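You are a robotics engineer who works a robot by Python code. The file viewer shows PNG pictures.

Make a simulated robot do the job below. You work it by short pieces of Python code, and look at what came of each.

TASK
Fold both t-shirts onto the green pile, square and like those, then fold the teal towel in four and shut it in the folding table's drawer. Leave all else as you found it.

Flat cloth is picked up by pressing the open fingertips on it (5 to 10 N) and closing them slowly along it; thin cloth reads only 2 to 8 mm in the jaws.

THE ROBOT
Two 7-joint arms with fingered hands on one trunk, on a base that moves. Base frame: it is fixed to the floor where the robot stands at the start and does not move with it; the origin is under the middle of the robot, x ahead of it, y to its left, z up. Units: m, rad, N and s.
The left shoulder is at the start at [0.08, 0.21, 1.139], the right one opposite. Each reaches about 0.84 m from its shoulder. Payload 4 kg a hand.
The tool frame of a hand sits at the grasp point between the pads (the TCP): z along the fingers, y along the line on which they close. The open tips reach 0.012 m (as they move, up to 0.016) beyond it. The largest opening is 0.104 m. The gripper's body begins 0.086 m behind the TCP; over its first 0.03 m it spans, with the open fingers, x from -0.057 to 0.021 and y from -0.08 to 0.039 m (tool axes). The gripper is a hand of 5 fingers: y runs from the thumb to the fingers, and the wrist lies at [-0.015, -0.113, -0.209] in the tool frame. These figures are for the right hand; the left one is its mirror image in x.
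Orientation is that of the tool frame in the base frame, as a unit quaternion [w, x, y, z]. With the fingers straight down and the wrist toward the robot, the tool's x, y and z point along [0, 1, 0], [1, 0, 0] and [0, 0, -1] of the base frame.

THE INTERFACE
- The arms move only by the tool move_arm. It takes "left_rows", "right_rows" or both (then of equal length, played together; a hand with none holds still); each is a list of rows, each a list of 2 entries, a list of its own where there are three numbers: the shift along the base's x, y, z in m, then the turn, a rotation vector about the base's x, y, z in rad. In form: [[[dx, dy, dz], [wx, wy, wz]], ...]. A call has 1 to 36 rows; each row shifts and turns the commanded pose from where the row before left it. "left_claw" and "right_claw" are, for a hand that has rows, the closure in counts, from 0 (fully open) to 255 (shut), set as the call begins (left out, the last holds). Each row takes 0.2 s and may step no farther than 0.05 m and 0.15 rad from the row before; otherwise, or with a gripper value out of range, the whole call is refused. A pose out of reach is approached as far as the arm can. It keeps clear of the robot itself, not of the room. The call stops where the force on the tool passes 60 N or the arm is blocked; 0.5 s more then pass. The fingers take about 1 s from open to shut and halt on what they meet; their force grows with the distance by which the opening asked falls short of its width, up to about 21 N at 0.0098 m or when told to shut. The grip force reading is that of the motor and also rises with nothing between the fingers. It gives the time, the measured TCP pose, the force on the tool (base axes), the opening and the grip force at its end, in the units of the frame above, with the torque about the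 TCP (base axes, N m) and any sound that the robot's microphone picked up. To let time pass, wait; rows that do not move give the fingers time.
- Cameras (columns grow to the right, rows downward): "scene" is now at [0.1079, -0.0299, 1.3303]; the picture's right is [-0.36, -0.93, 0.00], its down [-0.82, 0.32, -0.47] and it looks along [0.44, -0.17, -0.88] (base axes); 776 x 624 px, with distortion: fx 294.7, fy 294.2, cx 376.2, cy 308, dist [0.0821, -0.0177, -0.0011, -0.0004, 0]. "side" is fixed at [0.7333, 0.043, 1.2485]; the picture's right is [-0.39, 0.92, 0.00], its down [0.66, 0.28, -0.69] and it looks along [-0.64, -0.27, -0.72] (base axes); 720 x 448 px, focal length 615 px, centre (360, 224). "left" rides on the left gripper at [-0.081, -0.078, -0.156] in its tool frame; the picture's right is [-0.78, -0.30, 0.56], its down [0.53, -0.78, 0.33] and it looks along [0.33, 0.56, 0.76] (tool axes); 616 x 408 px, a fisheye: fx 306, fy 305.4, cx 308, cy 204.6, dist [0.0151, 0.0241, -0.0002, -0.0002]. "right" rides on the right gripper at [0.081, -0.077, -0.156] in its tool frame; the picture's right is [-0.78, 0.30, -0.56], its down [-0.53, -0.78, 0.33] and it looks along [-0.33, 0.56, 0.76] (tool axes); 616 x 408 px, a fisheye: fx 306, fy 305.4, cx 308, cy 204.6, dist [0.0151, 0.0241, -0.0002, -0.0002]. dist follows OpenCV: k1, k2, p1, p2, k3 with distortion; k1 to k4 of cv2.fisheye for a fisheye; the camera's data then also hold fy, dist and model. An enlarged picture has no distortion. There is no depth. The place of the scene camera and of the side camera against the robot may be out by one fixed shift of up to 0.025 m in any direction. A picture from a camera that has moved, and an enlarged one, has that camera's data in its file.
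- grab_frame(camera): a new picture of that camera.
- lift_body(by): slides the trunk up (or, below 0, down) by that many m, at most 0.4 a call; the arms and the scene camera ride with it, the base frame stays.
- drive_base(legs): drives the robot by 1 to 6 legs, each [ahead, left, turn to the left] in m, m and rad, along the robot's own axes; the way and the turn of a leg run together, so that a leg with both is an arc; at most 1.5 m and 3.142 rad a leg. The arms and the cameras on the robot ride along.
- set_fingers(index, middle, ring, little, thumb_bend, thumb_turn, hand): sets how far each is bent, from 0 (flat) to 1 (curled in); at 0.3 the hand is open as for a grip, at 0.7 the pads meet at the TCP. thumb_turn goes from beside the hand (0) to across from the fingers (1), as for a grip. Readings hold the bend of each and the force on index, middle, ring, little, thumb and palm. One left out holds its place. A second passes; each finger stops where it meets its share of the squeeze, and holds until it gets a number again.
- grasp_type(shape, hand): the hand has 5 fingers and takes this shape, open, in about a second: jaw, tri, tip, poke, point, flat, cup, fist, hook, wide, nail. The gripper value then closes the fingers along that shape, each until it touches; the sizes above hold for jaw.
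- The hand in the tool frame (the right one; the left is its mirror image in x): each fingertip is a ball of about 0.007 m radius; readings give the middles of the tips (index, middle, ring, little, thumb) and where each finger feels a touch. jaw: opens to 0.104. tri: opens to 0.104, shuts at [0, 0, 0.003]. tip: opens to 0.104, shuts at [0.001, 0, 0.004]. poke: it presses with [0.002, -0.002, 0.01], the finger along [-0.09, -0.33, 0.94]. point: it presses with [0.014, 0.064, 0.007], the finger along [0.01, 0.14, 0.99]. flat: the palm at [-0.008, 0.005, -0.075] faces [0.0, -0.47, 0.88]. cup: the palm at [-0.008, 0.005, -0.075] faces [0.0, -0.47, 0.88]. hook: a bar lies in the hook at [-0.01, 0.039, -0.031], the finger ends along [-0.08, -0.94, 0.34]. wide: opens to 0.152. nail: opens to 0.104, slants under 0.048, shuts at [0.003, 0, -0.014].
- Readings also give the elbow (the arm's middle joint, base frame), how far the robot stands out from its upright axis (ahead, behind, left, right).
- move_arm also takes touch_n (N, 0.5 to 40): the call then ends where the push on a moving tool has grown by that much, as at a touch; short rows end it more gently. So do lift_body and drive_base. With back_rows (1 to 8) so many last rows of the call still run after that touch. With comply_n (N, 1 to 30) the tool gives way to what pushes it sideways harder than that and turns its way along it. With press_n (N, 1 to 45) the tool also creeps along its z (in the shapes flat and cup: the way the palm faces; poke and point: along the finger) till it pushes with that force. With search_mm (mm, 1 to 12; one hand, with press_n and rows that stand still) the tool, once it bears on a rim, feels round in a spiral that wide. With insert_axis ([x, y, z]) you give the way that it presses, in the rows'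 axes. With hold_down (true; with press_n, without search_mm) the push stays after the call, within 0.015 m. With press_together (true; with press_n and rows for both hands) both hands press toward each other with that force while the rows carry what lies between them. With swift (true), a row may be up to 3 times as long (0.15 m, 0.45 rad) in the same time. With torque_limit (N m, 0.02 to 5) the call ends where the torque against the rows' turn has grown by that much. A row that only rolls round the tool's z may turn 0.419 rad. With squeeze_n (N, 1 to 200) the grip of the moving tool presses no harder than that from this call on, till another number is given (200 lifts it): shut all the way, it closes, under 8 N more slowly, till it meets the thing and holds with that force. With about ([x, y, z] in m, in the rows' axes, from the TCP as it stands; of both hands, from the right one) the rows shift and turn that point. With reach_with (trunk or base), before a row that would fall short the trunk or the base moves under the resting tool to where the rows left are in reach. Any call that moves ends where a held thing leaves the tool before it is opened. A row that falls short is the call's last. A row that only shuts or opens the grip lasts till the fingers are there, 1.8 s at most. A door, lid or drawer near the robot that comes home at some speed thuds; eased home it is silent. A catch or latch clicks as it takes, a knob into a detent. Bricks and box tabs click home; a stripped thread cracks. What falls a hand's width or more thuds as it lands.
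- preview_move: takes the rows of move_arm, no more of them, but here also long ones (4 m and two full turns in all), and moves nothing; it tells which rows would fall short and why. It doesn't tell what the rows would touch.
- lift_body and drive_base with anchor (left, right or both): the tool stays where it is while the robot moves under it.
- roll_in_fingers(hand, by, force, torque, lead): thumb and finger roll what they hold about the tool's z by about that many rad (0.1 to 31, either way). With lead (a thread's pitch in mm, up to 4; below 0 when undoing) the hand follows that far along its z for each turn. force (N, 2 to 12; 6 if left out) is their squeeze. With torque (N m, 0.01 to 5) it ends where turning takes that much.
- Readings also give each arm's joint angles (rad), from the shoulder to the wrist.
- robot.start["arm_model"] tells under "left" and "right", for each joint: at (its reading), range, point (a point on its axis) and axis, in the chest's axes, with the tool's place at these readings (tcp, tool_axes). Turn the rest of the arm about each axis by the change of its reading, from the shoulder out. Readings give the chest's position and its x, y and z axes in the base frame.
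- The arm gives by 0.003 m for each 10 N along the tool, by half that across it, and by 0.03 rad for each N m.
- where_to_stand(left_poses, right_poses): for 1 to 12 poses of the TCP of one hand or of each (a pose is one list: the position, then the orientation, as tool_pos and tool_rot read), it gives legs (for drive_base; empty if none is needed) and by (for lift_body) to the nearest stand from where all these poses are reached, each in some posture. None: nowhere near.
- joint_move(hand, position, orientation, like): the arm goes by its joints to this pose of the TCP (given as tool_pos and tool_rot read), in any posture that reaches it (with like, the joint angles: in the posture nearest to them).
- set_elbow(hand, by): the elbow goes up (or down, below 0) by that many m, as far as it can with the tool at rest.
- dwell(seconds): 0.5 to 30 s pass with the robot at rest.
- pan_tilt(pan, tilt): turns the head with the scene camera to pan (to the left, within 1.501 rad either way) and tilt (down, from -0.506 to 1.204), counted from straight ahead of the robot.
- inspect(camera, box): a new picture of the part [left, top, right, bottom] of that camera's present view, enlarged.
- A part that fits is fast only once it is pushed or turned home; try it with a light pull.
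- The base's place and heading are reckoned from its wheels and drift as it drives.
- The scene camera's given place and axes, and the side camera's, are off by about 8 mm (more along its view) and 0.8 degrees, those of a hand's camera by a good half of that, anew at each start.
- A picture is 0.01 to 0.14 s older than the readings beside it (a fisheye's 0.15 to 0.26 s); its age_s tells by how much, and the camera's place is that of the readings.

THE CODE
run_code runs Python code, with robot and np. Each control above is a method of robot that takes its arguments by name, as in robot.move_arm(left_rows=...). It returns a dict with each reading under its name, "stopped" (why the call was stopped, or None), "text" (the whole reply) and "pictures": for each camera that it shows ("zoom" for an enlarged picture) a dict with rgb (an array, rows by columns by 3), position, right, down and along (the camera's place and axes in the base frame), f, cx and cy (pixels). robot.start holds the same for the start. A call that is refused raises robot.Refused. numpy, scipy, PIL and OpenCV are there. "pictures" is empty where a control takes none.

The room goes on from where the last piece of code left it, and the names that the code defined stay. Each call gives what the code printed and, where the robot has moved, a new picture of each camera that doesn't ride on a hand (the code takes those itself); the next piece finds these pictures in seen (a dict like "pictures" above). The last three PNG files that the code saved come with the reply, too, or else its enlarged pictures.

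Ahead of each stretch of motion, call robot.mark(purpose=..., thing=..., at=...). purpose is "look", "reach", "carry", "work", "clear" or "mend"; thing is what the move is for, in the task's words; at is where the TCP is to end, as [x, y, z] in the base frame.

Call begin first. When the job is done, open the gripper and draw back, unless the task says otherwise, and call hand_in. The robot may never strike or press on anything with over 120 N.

Request:
begin()

```text
The code runs in /workdir/runs/start0.
clock: 0.0
left_tool_pos: [0.4246, 0.0458, 0.8344]
left_tool_rot: [-0.001, 0.707, 0.707, -0.001]
left_force: [0.8, 0.1, -0.6]
left_moment: [0.02, -0.03, -0.01]
left_width: 0.1037
left_grasp_force: 0.1
left_shape: jaw
left_bend: [0.3, 0.3, 0.3, 0.3, 0.3, 0.97]
left_finger forces: [0.0, 0.1, 0.0, 0.0, 0.1, 0.0]
left_fingertips: [[-0.0055, 0.0585, 0.0028], [0.0111, 0.0591, 0.0042], [0.0277, 0.0603, 0.0002], [0.0435, 0.0568, -0.0191], [0.0003, -0.0594, 0.0023]]
left_joint angles: [-0.394, 0.243, -0.202, 2.002, -0.304, -1.682, 0.483]
left_elbow: [0.1314, 0.1901, 0.8414]
right_tool_pos: [0.3681, -0.2679, 0.8714]
right_tool_rot: [-0.001, 0.708, 0.706, -0.001]
right_force: [-0.4, 1.8, 0.3]
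right_moment: [-0.04, -0.04, 0.03]
right_width: 0.1035
right_grasp_force: 0.0
right_shape: jaw
right_bend: [0.3, 0.3, 0.3, 0.3, 0.3, 0.97]
right_finger forces: [0.0, 0.1, 0.0, 0.0, 0.0, 0.0]
right_fingertips: [[0.0062, 0.0574, 0.0026], [-0.0107, 0.0591, 0.0042], [-0.028, 0.0595, -0.0007], [-0.043, 0.0569, -0.0186], [0.0002, -0.0588, 0.0019]]
right_joint angles: [0.412, 0.101, -0.014, 2.346, 0.244, -1.831, -0.258]
right_elbow: [0.0887, -0.2132, 0.8366]
trunk travel left (down, up): [-0.514, 0.326]
robot x, y, heading: [-0.0006, 0.004, 0.002]
stands out: [0.501, 0.27, 0.294, 0.331]
chest position: [0.0019, -0.0001, 1.1397]
chest axes: [[1.0, 0.0, -0.0016], [0.0, 1.0, 0.0005], [0.0016, -0.0005, 1.0]]
head pan, tilt: [-0.37, 1.079]
at 0 s; pictures: scene, side
```

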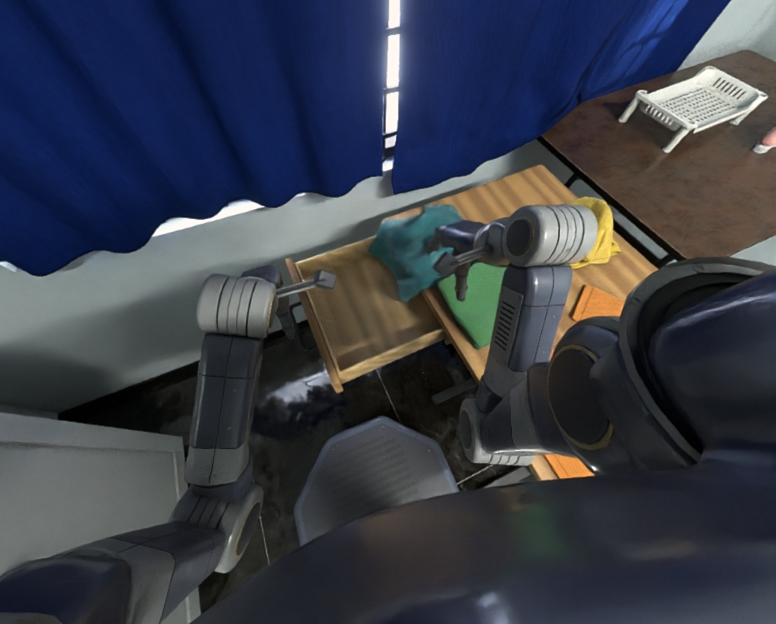

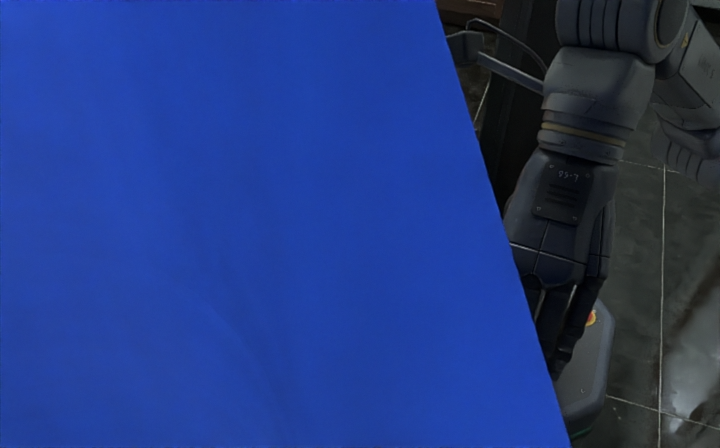

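```python
import json
from PIL import Image
print(robot.start.keys())
for k,v in robot.start.items():
    if k not in('pictures','text'): print(k, v)
for k,p in robot.start['pictures'].items():
    print(k,{a:b for a,b in p.items() if a!='rgb'})
def save(p,name,scale=1):
    im=Image.fromarray(p['rgb'])
    if scale!=1: im=im.resize((int(im.width*scale),int(im.height*scale)),Image.LANCZOS)
    im.save(name)
r=robot.grab_frame(camera='right'); pr=r['pictures']['right']; save(pr,'r.png',1.5)
r=robot.grab_frame(camera='left'); pl=r['pictures']['left']; save(pl,'l.png',1.5)
r=robot.inspect(camera='scene',box=[270,140,690,500]); z=r['pictures']['zoom']; save(z,'z.png')
print({a:b for a,b in z.items() if a!='rgb'}, z['rgb'].shape)
print({a:b for a,b in pr.items() if a!='rgb'})
```

```text
dict_keys(['stopped', 'text', 'clock', 'left_tool_pos', 'left_tool_rot', 'left_force', 'left_moment', 'left_width', 'left_grasp_force', 'left_shape', 'left_bend', 'left_finger forces', 'left_fingertips', 'left_joint angles', 'left_elbow', 'right_tool_pos', 'right_tool_rot', 'right_force', 'right_moment', 'right_width', 'right_grasp_force', 'right_shape', 'right_bend', 'right_finger forces', 'right_fingertips', 'right_joint angles', 'right_elbow', 'trunk travel left (down, up)', 'robot x, y, heading', 'stands out', 'chest position', 'chest axes', 'head pan, tilt', 'pictures', 'arm_model'])
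stopped None
clock 0.0
left_tool_pos [0.4246, 0.0458, 0.8344]
left_tool_rot [-0.001, 0.707, 0.707, -0.001]
left_force [0.8, 0.1, -0.6]
left_moment [0.02, -0.03, -0.01]
left_width 0.1037
left_grasp_force 0.1
left_shape jaw
left_bend [0.3, 0.3, 0.3, 0.3, 0.3, 0.97]
left_finger forces [0.0, 0.1, 0.0, 0.0, 0.1, 0.0]
left_fingertips [[-0.0055, 0.0585, 0.0028], [0.0111, 0.0591, 0.0042], [0.0277, 0.0603, 0.0002], [0.0435, 0.0568, -0.0191], [0.0003, -0.0594, 0.0023]]
left_joint angles [-0.394, 0.243, -0.202, 2.002, -0.304, -1.682, 0.483]
left_elbow [0.1314, 0.1901, 0.8414]
right_tool_pos [0.3681, -0.2679, 0.8714]
right_tool_rot [-0.001, 0.708, 0.706, -0.001]
right_force [-0.4, 1.8, 0.3]
right_moment [-0.04, -0.04, 0.03]
right_width 0.1035
right_grasp_force 0.0
right_shape jaw
right_bend [0.3, 0.3, 0.3, 0.3, 0.3, 0.97]
right_finger forces [0.0, 0.1, 0.0, 0.0, 0.0, 0.0]
right_fingertips [[0.0062, 0.0574, 0.0026], [-0.0107, 0.0591, 0.0042], [-0.028, 0.0595, -0.0007], [-0.043, 0.0569, -0.0186], [0.0002, -0.0588, 0.0019]]
right_joint angles [0.412, 0.101, -0.014, 2.346, 0.244, -1.831, -0.258]
right_elbow [0.0887, -0.2132, 0.8366]
trunk travel left (down, up) [-0.514, 0.326]
robot x, y, heading [-0.0006, 0.004, 0.002]
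stands out [0.501, 0.27, 0.294, 0.331]
chest position [0.0019, -0.0001, 1.1397]
chest axes [[1.0, 0.0, -0.0016], [0.0, 1.0, 0.0005], [0.0016, -0.0005, 1.0]]
head pan, tilt [-0.37, 1.079]
arm_model {'left': {'at': [-0.39444, 0.2433, -0.20263, 2.00119, -0.30316, -1.68302, 0.48398], 'range': [[-1.8675, 1.8675], [-1.15192, 2.16421], [-2.56563, 2.56563], [0.03491, 2.56563], [-2.86234, 2.86234], [-2.00713, 2.00713], [-3.00197, 3.00197]], 'point': [[0.078, 0.2106, 0.0701], [0.0781, 0.2105, 0.0001], [0.0983, 0.2022, -0.0872], [0.1293, 0.1937, -0.2957], [0.1794, 0.1556, -0.2204], [0.3087, 0.0613, -0.0939], [0.3509, 0.0613, -0.1497]], 'axis': [[-0.0016, 0.0005, 1.0], [-0.3842, -0.9232, -0.0002], [-0.2239, 0.093, 0.9702], [-0.5567, -0.8293, -0.049], [-0.6336, 0.462, -0.6205], [-0.3709, -0.8853, -0.2804], [-0.6037, 0.0004, 0.7972]], 'slides': [False, False, False, False, False, False, False], 'tcp': [0.4226, 0.0462, -0.3028], 'tool_axes': [[0.0, 1.0, -0.0005], [1.0, 0.0, 0.0023], [0.0023, -0.0005, -1.0]]}, 'right': {'at': [0.41172, 0.10088, -0.01361, 2.34537, 0.24504, -1.8305, -0.25883], 'range': [[-1.8675, 1.8675], [-1.15192, 2.16421], [-2.56563, 2.56563], [0.03491, 2.56563], [-2.86234, 2.86234], [-2.00713, 2.00713], [-3.00197, 3.00197]], 'point': [[0.078, -0.2094, 0.0703], [0.0781, -0.2095, 0.0003], [0.0866, -0.2131, -0.0892], [0.088, -0.214, -0.3002], [0.1304, -0.2317, -0.2135], [0.2507, -0.2821, -0.0567], [0.293, -0.2822, -0.1125]], 'axis': [[0.0016, -0.0005, -1.0], [-0.4002, -0.9164, -0.0002], [0.094, -0.0408, -0.9947], [-0.3877, -0.9218, 0.0012], [0.5896, -0.247, 0.769], [-0.2042, -0.9667, -0.154], [0.6037, -0.0005, -0.7972]], 'slides': [False, False, False, False, False, False, False], 'tcp': [0.3647, -0.2673, -0.2656], 'tool_axes': [[0.0001, 1.0, -0.0006], [1.0, -0.0001, 0.0024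], [0.0024, -0.0006, -1.0]]}}
scene {'position': array([ 0.1079, -0.0299,  1.3303]), 'right': array([-3.611e-01, -9.325e-01,  2.000e-04]), 'down': array([-0.8228,  0.3186, -0.4707]), 'along': array([ 0.4388, -0.1701, -0.8823]), 'f': 294.7, 'cx': 376.2, 'cy': 308.0, 'fy': 294.2, 'dist': array([ 0.0821, -0.0177, -0.0011, -0.0004,  0.    ]), 'model': 'radial', 'age_s': 0.035}
right {'position': array([ 0.2921, -0.1879,  1.027 ]), 'right': array([ 0.2969, -0.776 ,  0.5564]), 'down': array([-0.7768, -0.5352, -0.332 ]), 'along': array([ 0.5554, -0.3336, -0.7617]), 'f': 306.0, 'cx': 308.0, 'cy': 204.6, 'fy': 305.4, 'dist': array([ 0.0151,  0.0241, -0.0002, -0.0002]), 'model': 'fisheye', 'age_s': 0.183}
left {'position': array([ 0.3483, -0.0364,  0.9906]), 'right': array([-0.297 , -0.7755, -0.5571]), 'down': array([-0.777 ,  0.5353, -0.3311]), 'along': array([ 0.5551,  0.3346, -0.7615]), 'f': 306.0, 'cx': 308.0, 'cy': 204.6, 'fy': 305.4, 'dist': array([ 0.0151,  0.0241, -0.0002, -0.0002]), 'model': 'fisheye', 'age_s': 0.165}
side {'position': array([0.7333, 0.043 , 1.2485]), 'right': array([-0.3885,  0.9214,  0.    ]), 'down': array([ 0.6628,  0.2794, -0.6947]), 'along': array([-0.6402, -0.2699, -0.7193]), 'f': 615.4, 'cx': 360.0, 'cy': 224.0, 'age_s': 0.088}
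{'position': array([ 0.1079, -0.0299,  1.3303]), 'right': array([-3.611e-01, -9.325e-01,  2.000e-04]), 'down': array([-0.8228,  0.3186, -0.4707]), 'along': array([ 0.4388, -0.1701, -0.8823]), 'f': 531.3, 'cx': 216.7, 'cy': 293.5, 'age_s': 0.035} (628, 776, 3)
{'position': array([ 0.2921, -0.1879,  1.027 ]), 'right': array([ 0.2969, -0.776 ,  0.5564]), 'down': array([-0.7768, -0.5352, -0.332 ]), 'along': array([ 0.5554, -0.3336, -0.7617]), 'f': 306.0, 'cx': 308.0, 'cy': 204.6, 'fy': 305.4, 'dist': array([ 0.0151,  0.0241, -0.0002, -0.0002]), 'model': 'fisheye', 'age_s': 0.183}
at 0 s; pictures: r.png, l.png, z.png
```

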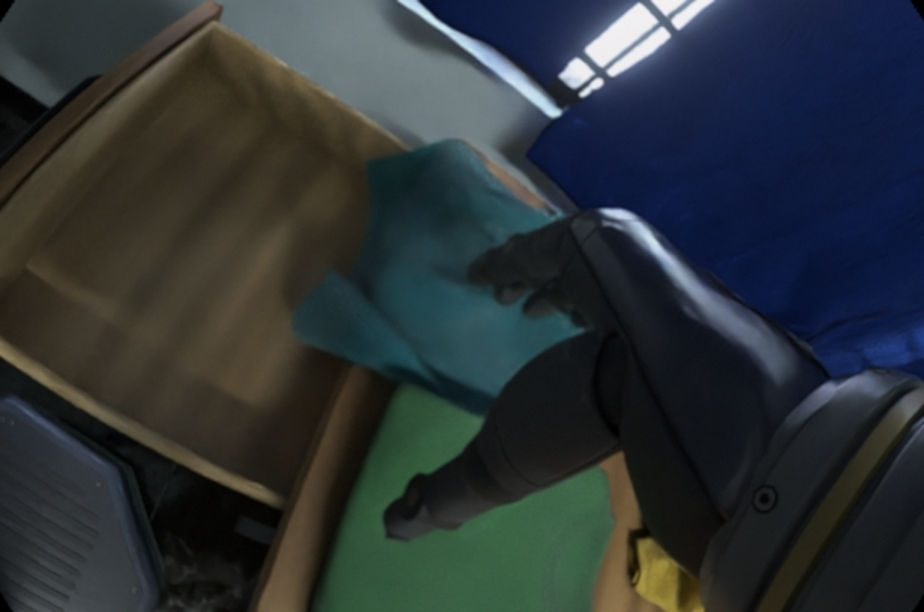

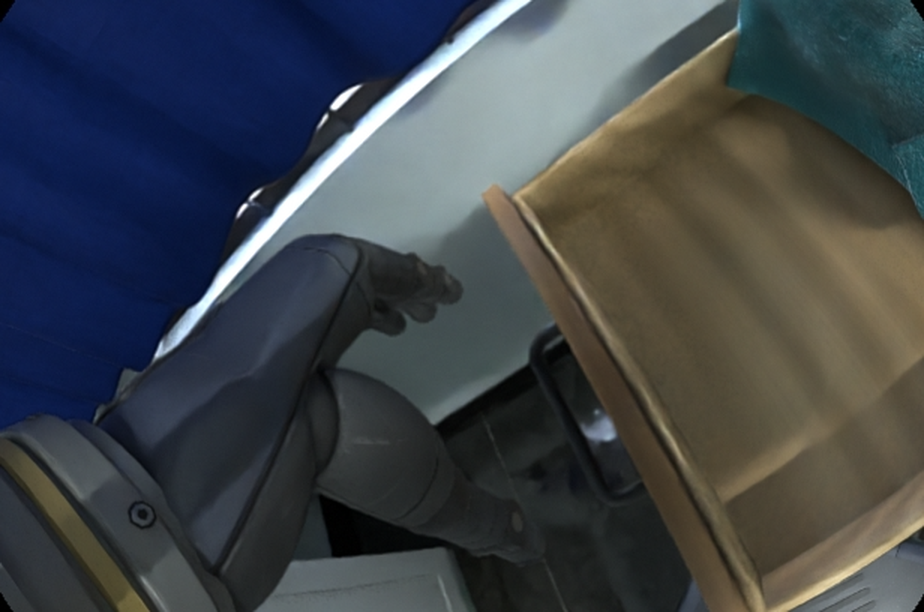

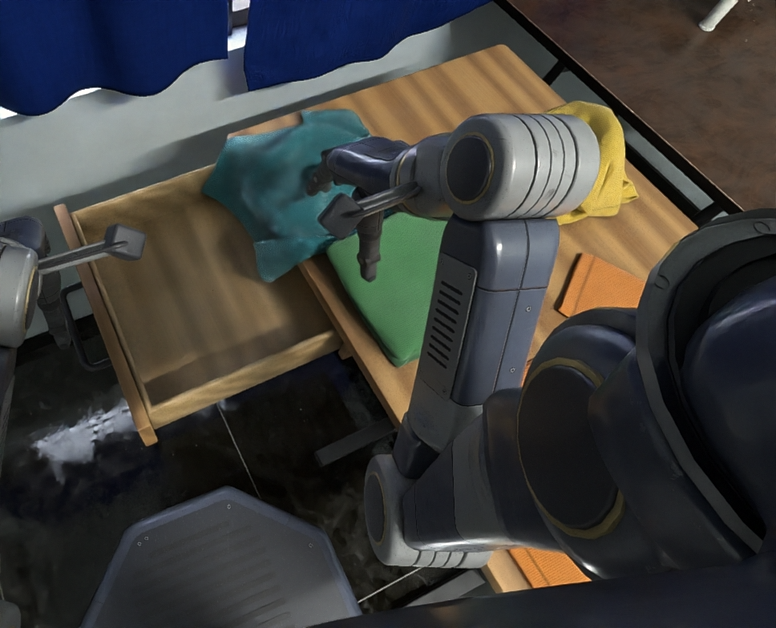

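```python
import cv2
from scipy.spatial.transform import Rotation as Rot
def K_of(p): return np.array([[p['f'],0,p['cx']],[0,p.get('fy',p['f']),p['cy']],[0,0,1.]])
def Rm(p):
    M=np.array([p['right'],p['down'],p['along']],float); u,s,vt=np.linalg.svd(M); return u@vt
def rays(p,uv):
    uv=np.array(uv,float).reshape(-1,1,2); K=K_of(p); m=p.get('model')
    if m=='fisheye': n=cv2.fisheye.undistortPoints(uv,K,np.array(p['dist'],float))
    elif m is not None: n=cv2.undistortPointsIter(uv,K,np.array(p['dist'],float),None,None,(3,100,1e-9))
    else: n=cv2.undistortPoints(uv,K,None)
    n=n.reshape(-1,2); d=np.c_[n,np.ones(len(n))]@Rm(p)
    return d/np.linalg.norm(d,axis=1,keepdims=True)
def onz(p,uv,z):
    d=rays(p,uv); o=np.array(p['position']); t=(z-o[2])/d[:,2]; return o+d*t[:,None]
def proj(p,P):
    P=np.array(P,float).reshape(-1,3); c=(P-np.array(p['position']))@Rm(p).T
    m=p.get('model'); fx=p['f']; fy=p.get('fy',fx)
    zz=np.maximum(c[:,2],1e-6); x=c[:,0]/zz; y=c[:,1]/zz
    if m=='fisheye':
        r=np.hypot(c[:,0],c[:,1]); th=np.arctan2(r,c[:,2]); k=p['dist']
        td=th*(1+k[0]*th**2+k[1]*th**4+k[2]*th**6+k[3]*th**8); x=c[:,0]/np.maximum(r,1e-9)*td; y=c[:,1]/np.maximum(r,1e-9)*td
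    elif m is not None:
        k=p['dist']; r2=x*x+y*y; bad=(r2>3.2)|(c[:,2]<=0); g=1+k[0]*r2+k[1]*r2**2+k[4]*r2**3
        x,y=x*g+2*k[2]*x*y+k[3]*(r2+2*x*x), y*g+k[2]*(r2+2*y*y)+2*k[3]*x*y
        x=np.where(bad,-1e4,x)
    return np.c_[fx*x+p['cx'],fy*y+p['cy']]
def tri(obs):
    A=np.zeros((3,3));b=np.zeros(3)
    for p,uv in obs:
        d=rays(p,uv)[0]; M=np.eye(3)-np.outer(d,d); A+=M; b+=M@np.array(p['position'])
    X=np.linalg.solve(A,b); return X,[float(np.linalg.norm(np.cross(X-np.array(p['position']),rays(p,uv)[0]))) for p,uv in obs]
s0=robot.start['pictures']['scene']; z0=z
robot.mark(purpose='look',thing='folding table',at=[0.368,-0.268,0.871])
r=robot.pan_tilt(pan=-1.45,tilt=0.85); print(r['text'])
```

```text
clock: 1.7
left_tool_pos: [0.4245, 0.0457, 0.8342]
left_tool_rot: [-0.001, 0.707, 0.707, -0.001]
left_force: [0.1, 0.0, -0.1]
left_moment: [0.03, -0.01, 0.0]
left_width: 0.1037
left_grasp_force: 0.1
left_shape: jaw
left_bend: [0.3, 0.3, 0.3, 0.3, 0.3, 0.97]
left_finger forces: [0.0, 0.0, 0.0, 0.0, 0.0, 0.0]
left_fingertips: [[-0.0055, 0.0585, 0.0028], [0.0111, 0.0591, 0.0042], [0.0277, 0.0603, 0.0002], [0.0435, 0.0568, -0.0191], [0.0003, -0.0594, 0.0023]]
left_joint angles: [-0.394, 0.243, -0.202, 2.0, -0.304, -1.684, 0.483]
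left_elbow: [0.1314, 0.1901, 0.8414]
right_tool_pos: [0.368, -0.268, 0.8713]
right_tool_rot: [-0.001, 0.708, 0.706, -0.002]
right_force: [0.3, 0.4, 0.1]
right_moment: [-0.02, 0.0, 0.0]
right_width: 0.1035
right_grasp_force: 0.0
right_shape: jaw
right_bend: [0.3, 0.3, 0.3, 0.3, 0.3, 0.97]
right_finger forces: [0.0, 0.0, 0.1, 0.0, 0.1, 0.1]
right_fingertips: [[0.0062, 0.0574, 0.0026], [-0.0107, 0.0591, 0.0042], [-0.028, 0.0595, -0.0007], [-0.043, 0.0569, -0.0186], [0.0002, -0.0588, 0.0019]]
right_joint angles: [0.412, 0.101, -0.014, 2.344, 0.246, -1.831, -0.26]
right_elbow: [0.0893, -0.2131, 0.8395]
trunk travel left (down, up): [-0.514, 0.326]
robot x, y, heading: [-0.0006, 0.004, 0.002]
stands out: [0.501, 0.27, 0.294, 0.331]
chest position: [0.0018, -0.0002, 1.1397]
chest axes: [[1.0, 0.0, -0.0016], [0.0, 1.0, 0.0005], [0.0016, -0.0005, 1.0]]
head pan, tilt: [-1.449, 0.85]
at 2 s; pictures: scene, side
```

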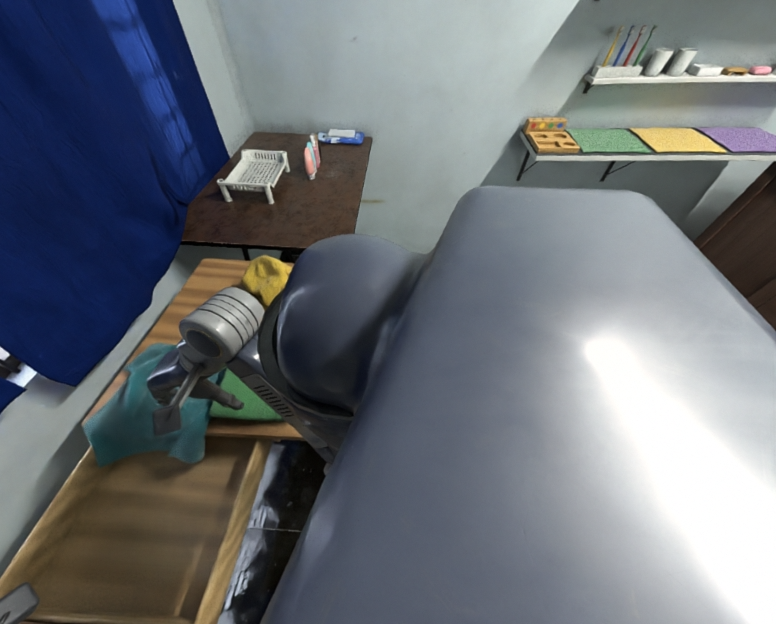

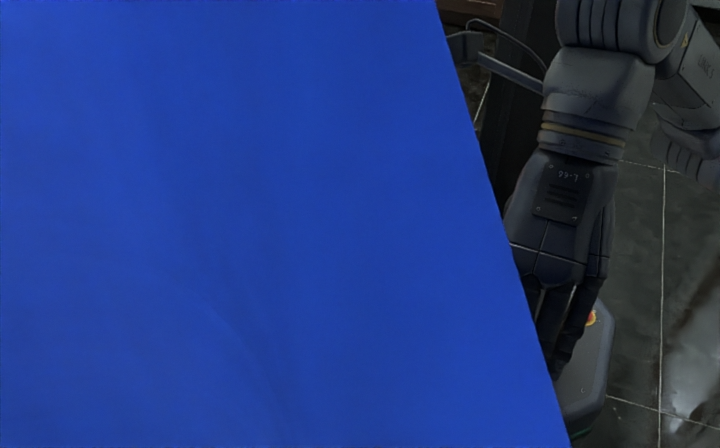

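```python
s1=seen['scene']; print({a:b for a,b in s1.items() if a!='rgb'})
print('drawer front far top',tri([(s0,(288,259)),(pr,(218/1.5,4/1.5)),(pl,(492/1.5,187/1.5))]))
print('table far corner',tri([(s0,(541,165)),(s1,(203,259))]))
print('drawer/table near corner',tri([(s0,(444,333)),(pr,(285/1.5,500/1.5)),(s1,(265,441))]))
print('towel corner',tri([(s0,(403,302)),(pr,(293/1.5,330/1.5)),(s1,(200,463))]))
print('towel corner2',tri([(s0,(369,250)),(pr,(367/1.5,162/1.5)),(s1,(100,464))]))
for zz in (0.6,0.65,0.7,0.75):
    print(zz, onz(s0,[(541,165),(385,218),(532,465),(445,330),(288,259),(338,391),(660,265)],zz).round(3).tolist())
print('floor', onz(s0,[(60,412),(190,365),(385,417),(300,500),(455,480),(435,398),(475,385),(490,485)],0).round(3).tolist())
for zz in (0.7,0.85,1.0): print('left thing',zz, onz(s0,[(0,412),(182,437),(190,480)],zz).round(3).tolist())
```

```text
{'position': array([ 0.0444, -0.1015,  1.3514]), 'right': array([-0.9926, -0.1213,  0.0015]), 'down': array([-0.0921,  0.7456, -0.66  ]), 'along': array([ 0.0789, -0.6553, -0.7513]), 'f': 294.7, 'cx': 376.2, 'cy': 308.0, 'fy': 294.2, 'dist': array([ 0.0821, -0.0177, -0.0011, -0.0004,  0.    ]), 'model': 'radial', 'age_s': 0.05}
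drawer front far top (array([0.58648239, 0.00686862, 0.7688257 ]), [0.002539777606569333, 0.006752845275305224, 0.004234478617762513])
table far corner (array([ 0.69812802, -0.80026724,  0.71134234]), [0.001611487615572303, 0.001611487615572558])
drawer/table near corner (array([ 0.30763612, -0.27509091,  0.68198833]), [0.005351492294210323, 0.012362685524127908, 0.008110689882848018])
towel corner (array([ 0.4131309 , -0.21753486,  0.70233975]), [0.0010582203999759741, 0.01291382640966066, 0.011905467036002437])
towel corner2 (array([ 0.54147645, -0.18718019,  0.76525559]), [0.0074008993358114766, 0.004494122605938906, 0.01143976527545544])
0.6 [[0.802, -0.936, 0.6], [0.777, -0.321, 0.6], [-0.002, -0.343, 0.6], [0.342, -0.319, 0.6], [0.726, 0.019, 0.6], [0.291, -0.002, 0.6], [0.307, -0.981, 0.6]]
0.65 [[0.754, -0.874, 0.65], [0.731, -0.301, 0.65], [0.005, -0.321, 0.65], [0.326, -0.299, 0.65], [0.684, 0.016, 0.65], [0.279, -0.004, 0.65], [0.293, -0.915, 0.65]]
0.7 [[0.707, -0.812, 0.7], [0.686, -0.281, 0.7], [0.013, -0.3, 0.7], [0.31, -0.279, 0.7], [0.642, 0.012, 0.7], [0.266, -0.006, 0.7], [0.28, -0.85, 0.7]]
0.75 [[0.659, -0.75, 0.75], [0.64, -0.261, 0.75], [0.021, -0.278, 0.75], [0.294, -0.26, 0.75], [0.599, 0.009, 0.75], [0.254, -0.008, 0.75], [0.266, -0.785, 0.75]]
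floor [[0.784, 1.085, 0.0], [0.8, 0.602, 0.0], [0.267, -0.132, 0.0], [0.118, 0.268, 0.0], [-0.035, -0.298, 0.0], [0.261, -0.365, 0.0], [0.249, -0.555, 0.0], [-0.094, -0.413, 0.0]]
left thing 0.7 [[0.469, 0.598, 0.7], [0.295, 0.293, 0.7], [0.216, 0.284, 0.7]]
left thing 0.85 [[0.383, 0.448, 0.85], [0.25, 0.216, 0.85], [0.19, 0.209, 0.85]]
left thing 1.0 [[0.297, 0.299, 1.0], [0.206, 0.139, 1.0], [0.165, 0.135, 1.0]]
at 2 s; pictures: none, as the robot has not moved
```

```python
robot.mark(purpose='look',thing='free floor beside the folding table',at=[0.368,-0.268,0.871])
r=robot.pan_tilt(pan=1.0,tilt=0.8); print(r['head pan, tilt'])
```

```text
[0.998, 0.801]
at 4 s; pictures: scene, side
```

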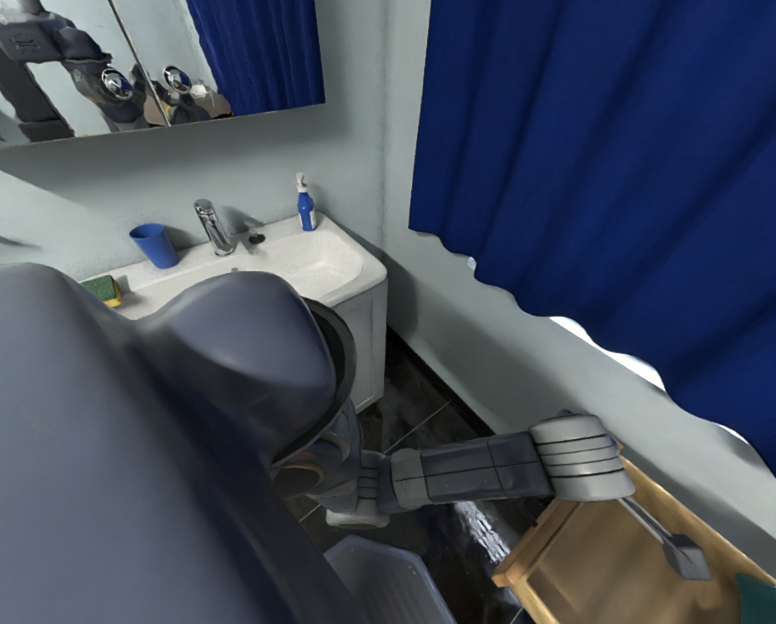

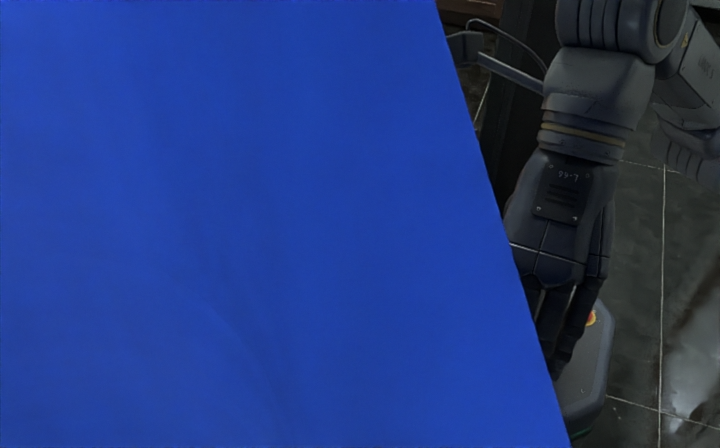

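```python
s2=seen['scene']
print('cab floor corner',onz(s2,[(382,397),(358,412)],0).round(3), onz(s2,[(382,397),(358,412)],0.08).round(3))
for zz in (0.8,0.85,0.9): print(zz,onz(s2,[(386,270),(330,303),(322,213),(80,285)],zz).round(3).tolist())
print('floor',onz(s2,[(390,325),(490,435),(350,537),(418,555),(450,615),(323,555)],0).round(3).tolist())
print('base top',onz(s2,[(350,537),(418,555),(450,615),(323,555)],0.25).round(3).tolist(),onz(s0,[(385,417),(330,440),(300,500),(430,437),(455,480)],0.25).round(3).tolist())
print('cab s0',onz(s0,[(182,437),(0,412)],0.08).round(3), tri([(s0,(182,437)),(s2,(382,397))]))
print('drawer near front top',tri([(s0,(338,386)),(s2,(497,573))]))
print(onz(s1,[(203,259),(290,262),(82,424),(205,435),(300,437)],0.74).round(3))
```

```text
cab floor corner [[0.492 0.663 0.   ]
 [0.354 0.662 0.   ]] [[0.468 0.629 0.08 ]
 [0.339 0.628 0.08 ]]
0.8 [[0.491, 0.659, 0.8], [0.287, 0.624, 0.8], [0.479, 1.071, 0.8], [-0.238, 1.042, 0.8]]
0.85 [[0.455, 0.607, 0.85], [0.269, 0.576, 0.85], [0.444, 0.982, 0.85], [-0.208, 0.956, 0.85]]
0.9 [[0.419, 0.556, 0.9], [0.252, 0.527, 0.9], [0.409, 0.894, 0.9], [-0.179, 0.871, 0.9]]
floor [[0.792, 1.027, 0.0], [0.797, 0.257, 0.0], [0.102, 0.284, 0.0], [0.277, 0.116, 0.0], [0.274, -0.043, 0.0], [0.002, 0.294, 0.0]]
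base top [[0.1, 0.248, 0.25], [0.242, 0.111, 0.25], [0.24, -0.019, 0.25], [0.018, 0.256, 0.25]] [[0.237, -0.113, 0.25], [0.238, 0.083, 0.25], [0.116, 0.212, 0.25], [0.126, -0.229, 0.25], [-0.008, -0.247, 0.25]]
cab s0 [[0.478 0.611 0.08 ]
 [0.825 1.215 0.08 ]] (array([ 0.53756861,  0.7217835 , -0.13712774]), [0.004954175534540443, 0.004954175534540603])
drawer near front top (array([ 0.3265406 , -0.00230566,  0.5118098 ]), [0.0002479090324999039, 0.0002479090324998983])
[[ 0.671 -0.771  0.74 ]
 [ 0.403 -0.794  0.74 ]
 [ 0.642 -0.264  0.74 ]
 [ 0.4   -0.266  0.74 ]
 [ 0.216 -0.281  0.74 ]]
at 4 s; pictures: none, as the robot has not moved
```

```python
def brief(r,hands=('left','right')):
    out=[f"t={r.get('clock')} stopped={r.get('stopped')} base={r.get('robot x, y, heading')} chest={r.get('chest position')}"]
    for h in hands:
        out.append(f" {h}: pos={r[h+'_tool_pos']} rot={r[h+'_tool_rot']} F={r[h+'_force']} w={r[h+'_width']} gf={r[h+'_grasp_force']} ff={r[h+'_finger forces']} elbow={r[h+'_elbow']} q={r[h+'_joint angles']}")
    print('\n'.join(out))
robot.mark(purpose='reach',thing='t-shirts on the folding table',at=[-0.268,-0.368,1.12])
r=robot.lift_body(by=0.25); brief(r)
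r=robot.drive_base(legs=[[0,0,-1.571]]); brief(r)
r=robot.pan_tilt(pan=0,tilt=1.1); print(r['text'])
```

```text
t=8.0 stopped=None base=[-0.0006, 0.004, 0.002] chest=[0.0011, -0.0003, 1.3898]
 left: pos=[0.4269, 0.0453, 1.084] rot=[-0.001, 0.707, 0.707, -0.001] F=[0.3, -0.5, 0.1] w=0.1037 gf=0.1 ff=[0.1, 0.0, 0.1, 0.0, 0.1, 0.0] elbow=[0.1309, 0.1944, 1.0913] q=[-0.391, 0.243, -0.204, 1.998, -0.302, -1.681, 0.483]
 right: pos=[0.3688, -0.2681, 1.1219] rot=[-0.001, 0.708, 0.706, -0.001] F=[1.0, 0.8, -0.7] w=0.1035 gf=0.1 ff=[0.0, 0.0, 0.1, 0.1, 0.0, 0.1] elbow=[0.0881, -0.2162, 1.0888] q=[0.419, 0.098, -0.021, 2.346, 0.244, -1.829, -0.258]
t=12.3 stopped=None base=[0.0007, -0.0, -1.599] chest=[0.0007, -0.0022, 1.3894]
 left: pos=[0.0335, -0.4277, 1.0842] rot=[-0.001, 1.0, -0.013, 0.0] F=[0.7, -0.4, 0.1] w=0.1037 gf=0.1 ff=[0.1, 0.0, 0.1, 0.0, 0.0, 0.1] elbow=[0.1904, -0.1374, 1.096] q=[-0.393, 0.244, -0.206, 2.0, -0.302, -1.684, 0.485]
 right: pos=[-0.2774, -0.3615, 1.1217] rot=[0.0, 1.0, -0.013, 0.0] F=[0.0, -0.2, -0.1] w=0.1035 gf=0.0 ff=[0.0, 0.0, 0.0, 0.0, 0.0, 0.0] elbow=[-0.2162, -0.0852, 1.0893] q=[0.417, 0.101, -0.021, 2.346, 0.246, -1.833, -0.257]
clock: 13.9
left_tool_pos: [0.0334, -0.4276, 1.0843]
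left_tool_rot: [-0.001, 1.0, -0.013, 0.0]
left_force: [0.0, 0.2, -0.2]
left_moment: [0.0, 0.01, 0.03]
left_width: 0.1037
left_grasp_force: 0.0
left_shape: jaw
left_bend: [0.3, 0.3, 0.3, 0.3, 0.3, 0.97]
left_finger forces: [0.0, 0.1, 0.1, 0.1, 0.0, 0.1]
left_fingertips: [[-0.0055, 0.0585, 0.0028], [0.0111, 0.0591, 0.0042], [0.0277, 0.0603, 0.0002], [0.0435, 0.0568, -0.0191], [0.0003, -0.0594, 0.0023]]
left_joint angles: [-0.393, 0.244, -0.206, 2.0, -0.302, -1.684, 0.485]
left_elbow: [0.1904, -0.1374, 1.096]
right_tool_pos: [-0.2775, -0.3616, 1.1216]
right_tool_rot: [0.0, 1.0, -0.013, 0.0]
right_force: [-0.4, 0.6, 0.5]
right_moment: [0.02, 0.0, -0.02]
right_width: 0.1035
right_grasp_force: 0.0
right_shape: jaw
right_bend: [0.3, 0.3, 0.3, 0.3, 0.3, 0.97]
right_finger forces: [0.0, 0.0, 0.0, 0.1, 0.0, 0.0]
right_fingertips: [[0.0062, 0.0574, 0.0026], [-0.0107, 0.0591, 0.0042], [-0.028, 0.0595, -0.0007], [-0.043, 0.0569, -0.0186], [0.0002, -0.0588, 0.0019]]
right_joint angles: [0.417, 0.101, -0.021, 2.346, 0.244, -1.833, -0.257]
right_elbow: [-0.2162, -0.0852, 1.0893]
trunk travel left (down, up): [-0.764, 0.076]
robot x, y, heading: [0.0007, -0.0, -1.599]
stands out: [0.502, 0.27, 0.294, 0.33]
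chest position: [0.0005, -0.0022, 1.3894]
chest axes: [[-0.0259, -0.9997, -0.0016], [0.9997, -0.0259, 0.0005], [-0.0005, -0.0016, 1.0]]
head pan, tilt: [0.002, 1.1]
at 14 s; pictures: scene, side
```

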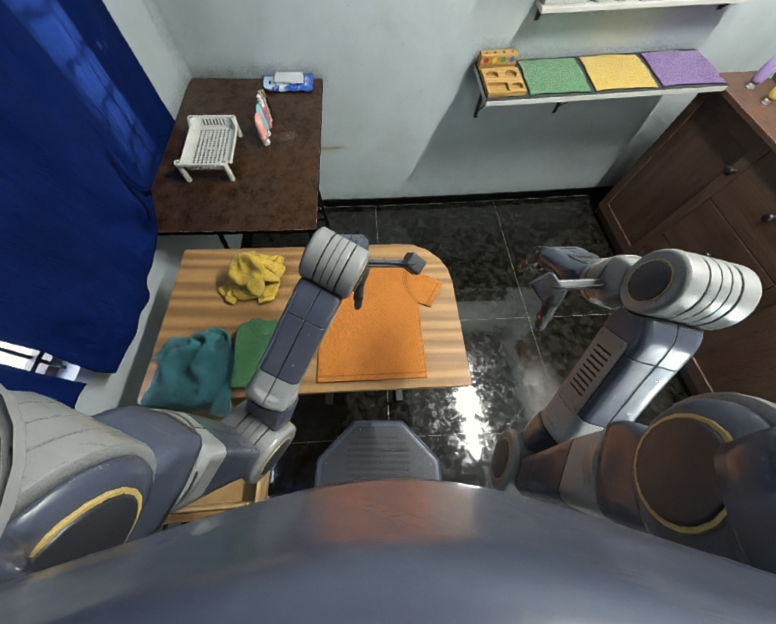

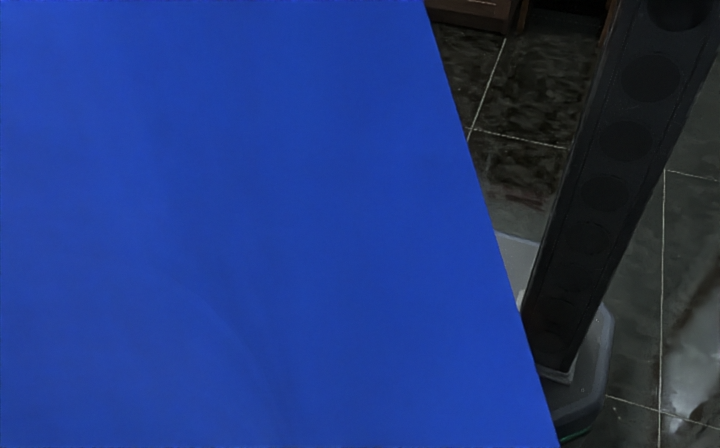

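```python
s3=seen['scene']; print({a:b for a,b in s3.items() if a!='rgb'})
z3=robot.inspect(camera='scene',box=[125,215,485,445])['pictures']['zoom']; save(z3,'z.png',1.5)
pr3=robot.grab_frame(camera='right')['pictures']['right']; save(pr3,'r.png',1.5)
pl3=robot.grab_frame(camera='left')['pictures']['left']; save(pl3,'l.png',1.5)
```

```text
{'position': array([-0.0035, -0.1118,  1.5786]), 'right': array([-9.997e-01,  2.460e-02, -5.000e-04]), 'down': array([ 0.0221,  0.8912, -0.453 ]), 'along': array([-0.0107, -0.4529, -0.8915]), 'f': 294.7, 'cx': 376.2, 'cy': 308.0, 'fy': 294.2, 'dist': array([ 0.0821, -0.0177, -0.0011, -0.0004,  0.    ]), 'model': 'radial', 'age_s': 0.044}
at 14 s; pictures: z.png, r.png, l.png
```

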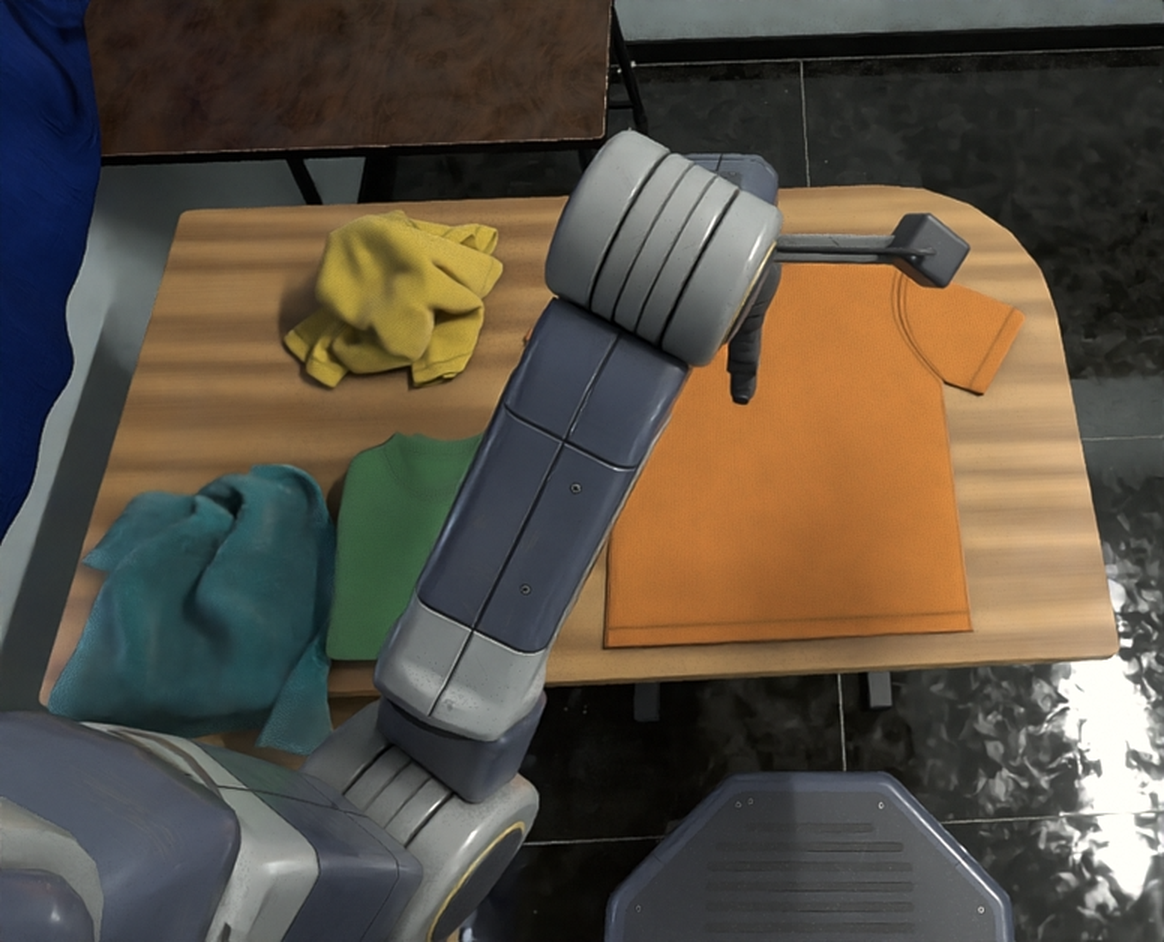

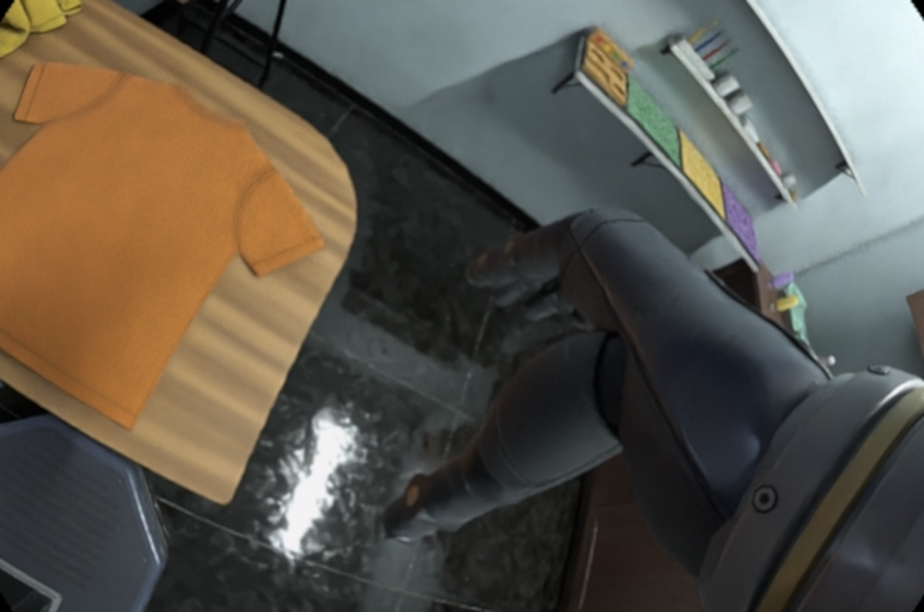

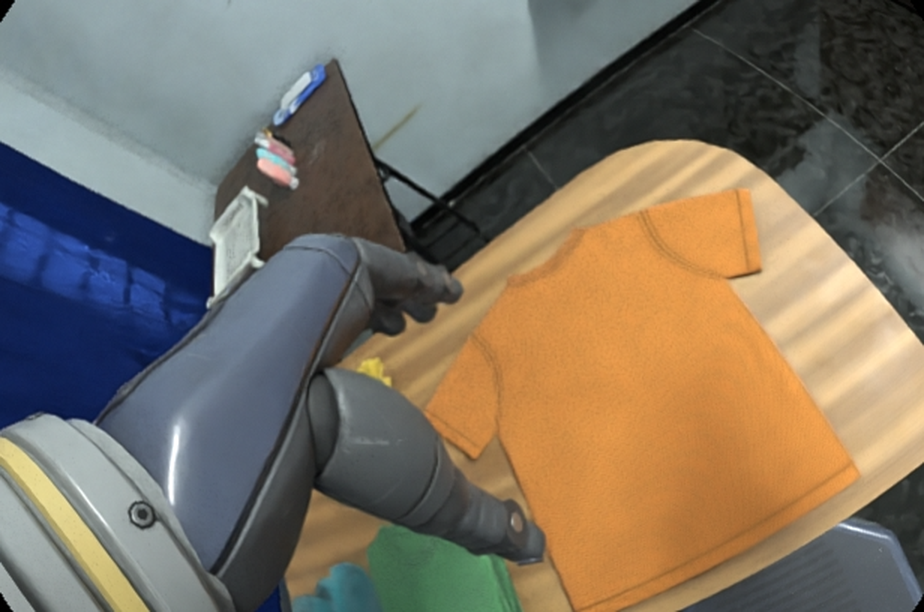

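```python
def h(u,v,s=1.5): return ((u+.5)/s-.5,(v+.5)/s-.5)
F={'hemR':[(z3,h(972,630)),(pr3,h(131,429)),(pl3,h(859,475))],
'slRu':[(z3,h(1024,316)),(pr3,h(324,243)),(pl3,h(750,188))],
'slRl':[(z3,h(981,394)),(pr3,h(257,277)),(pl3,h(761,271))],
'pitR':[(z3,h(943,382)),(pr3,h(238,250)),(pl3,h(727,279))],
'slLu':[(pr3,h(36,62)),(pl3,h(424,412))],
'slLl':[(pr3,h(14,119)),(pl3,h(474,459))],
'tabcorner':[(z3,h(1118,652)),(pr3,h(230,503))]}
for k,o in F.items():
    X,e=tri(o); print(k,X.round(4),np.round(e,4),[onz(p,uv,0.74)[0,:2].round(3).tolist() for p,uv in o])
def ortho(p,z,xr=(0.72,-0.32),yr=(-0.85,-0.15),res=0.001,grid=True,name=None,marks=()):
    # robot's view: right = -x, up = -y
    xs=np.arange(xr[0],xr[1],-res); ys=np.arange(yr[0],yr[1],res)
    X,Y=np.meshgrid(xs,ys); uv=proj(p,np.c_[X.ravel(),Y.ravel(),np.full(X.size,z)]).astype(np.float32)
    im=cv2.remap(p['rgb'],uv[:,0].reshape(X.shape),uv[:,1].reshape(X.shape),cv2.INTER_CUBIC)
    im=np.ascontiguousarray(im)
    if grid:
        ov=im.copy(); st=0.05
        for gx in np.arange(np.ceil(xr[1]/st)*st,xr[0],st):
            u=int(round((xr[0]-gx)/res)); cv2.line(ov,(u,0),(u,im.shape[0]),(255,255,255),1)
        for gy in np.arange(np.ceil(yr[0]/st)*st,yr[1],st):
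            v=int(round((gy-yr[0])/res)); cv2.line(ov,(0,v),(im.shape[1],v),(255,255,255),1)
        im=cv2.addWeighted(ov,0.25,im,0.75,0)
        for gx in np.arange(np.ceil(xr[1]/st)*st,xr[0],st):
            u=int(round((xr[0]-gx)/res)); cv2.putText(im,f'{gx:.2f}',(u-16,12),0,0.38,(255,255,0),1,cv2.LINE_AA)
        for gy in np.arange(np.ceil(yr[0]/st)*st,yr[1],st):
            v=int(round((gy-yr[0])/res)); cv2.putText(im,f'{gy:.2f}',(0,v+4),0,0.38,(255,255,0),1,cv2.LINE_AA)
    for m in marks:
        cv2.circle(im,(int(round((xr[0]-m[0])/res)),int(round((m[1]-yr[0])/res))),4,(255,0,0),1,cv2.LINE_AA)
    if name: Image.fromarray(im).save(name)
    return im
ortho(z3,0.74,name='a.png');ortho(pl3,0.74,name='b.png');ortho(pr,0.76,name='c.png');
```

```text
hemR [-0.1344 -0.297   0.8153] [0.0041 0.0037 0.0054] [[-0.152, -0.314], [-0.125, -0.303], [-0.145, -0.285]]
slRu [-0.2095 -0.5718  0.8264] [0.0022 0.0053 0.0069] [[-0.235, -0.626], [-0.214, -0.634], [-0.238, -0.61]]
slRl [-0.1651 -0.4993  0.8137] [0.0035 0.0037 0.0071] [[-0.183, -0.54], [-0.162, -0.537], [-0.18, -0.518]]
pitR [-0.132  -0.5099  0.8205] [0.0025 0.0046 0.0068] [[-0.148, -0.554], [-0.123, -0.555], [-0.143, -0.534]]
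slLu [ 0.2126 -0.557   0.841 ] [0.0023 0.0023] [[0.307, -0.623], [0.279, -0.607]]
slLl [ 0.1805 -0.4882  0.8246] [0.005 0.005] [[0.249, -0.531], [0.229, -0.511]]
tabcorner [-0.2514 -0.2811  0.8015] [0.0023 0.0023] [[-0.273, -0.293], [-0.257, -0.282]]
at 14 s; pictures: a.png, b.png, c.png
```

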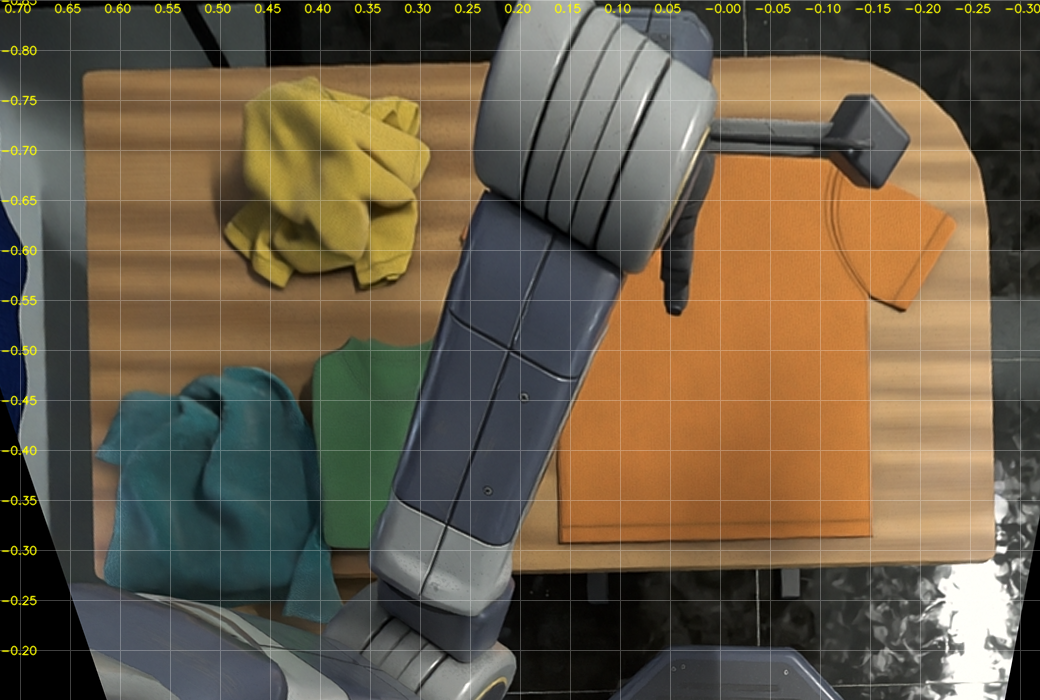

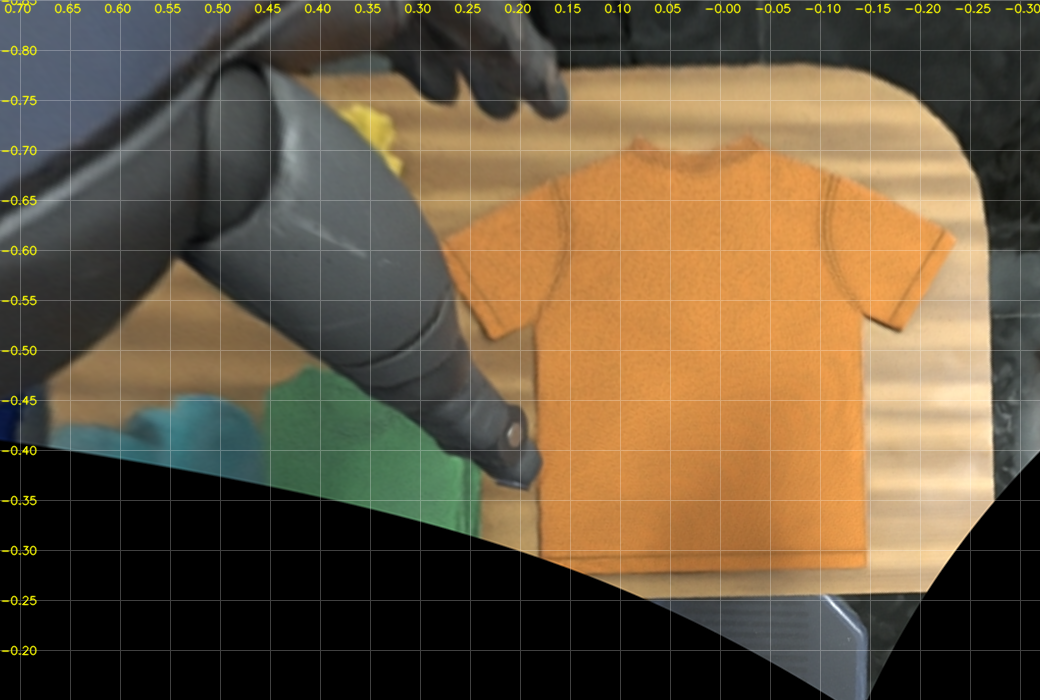

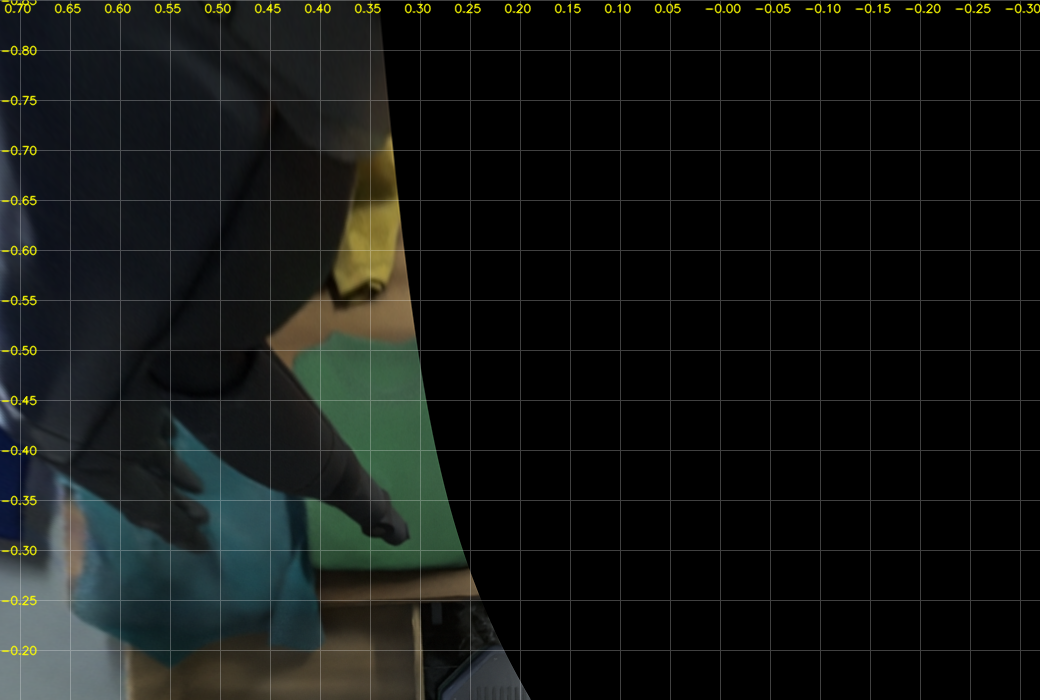

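```python
a=robot.inspect(camera='left',box=[310,120,450,230])['pictures']['zoom']; save(a,'a.png',1.3)
b=robot.inspect(camera='scene',box=[205,300,315,400])['pictures']['zoom']; save(b,'b.png',1.2)
c=robot.inspect(camera='left',box=[220,320,380,408])['pictures']['zoom']; save(c,'c.png',1.3)
```

```text
at 14 s; pictures: a.png, b.png, c.png
```

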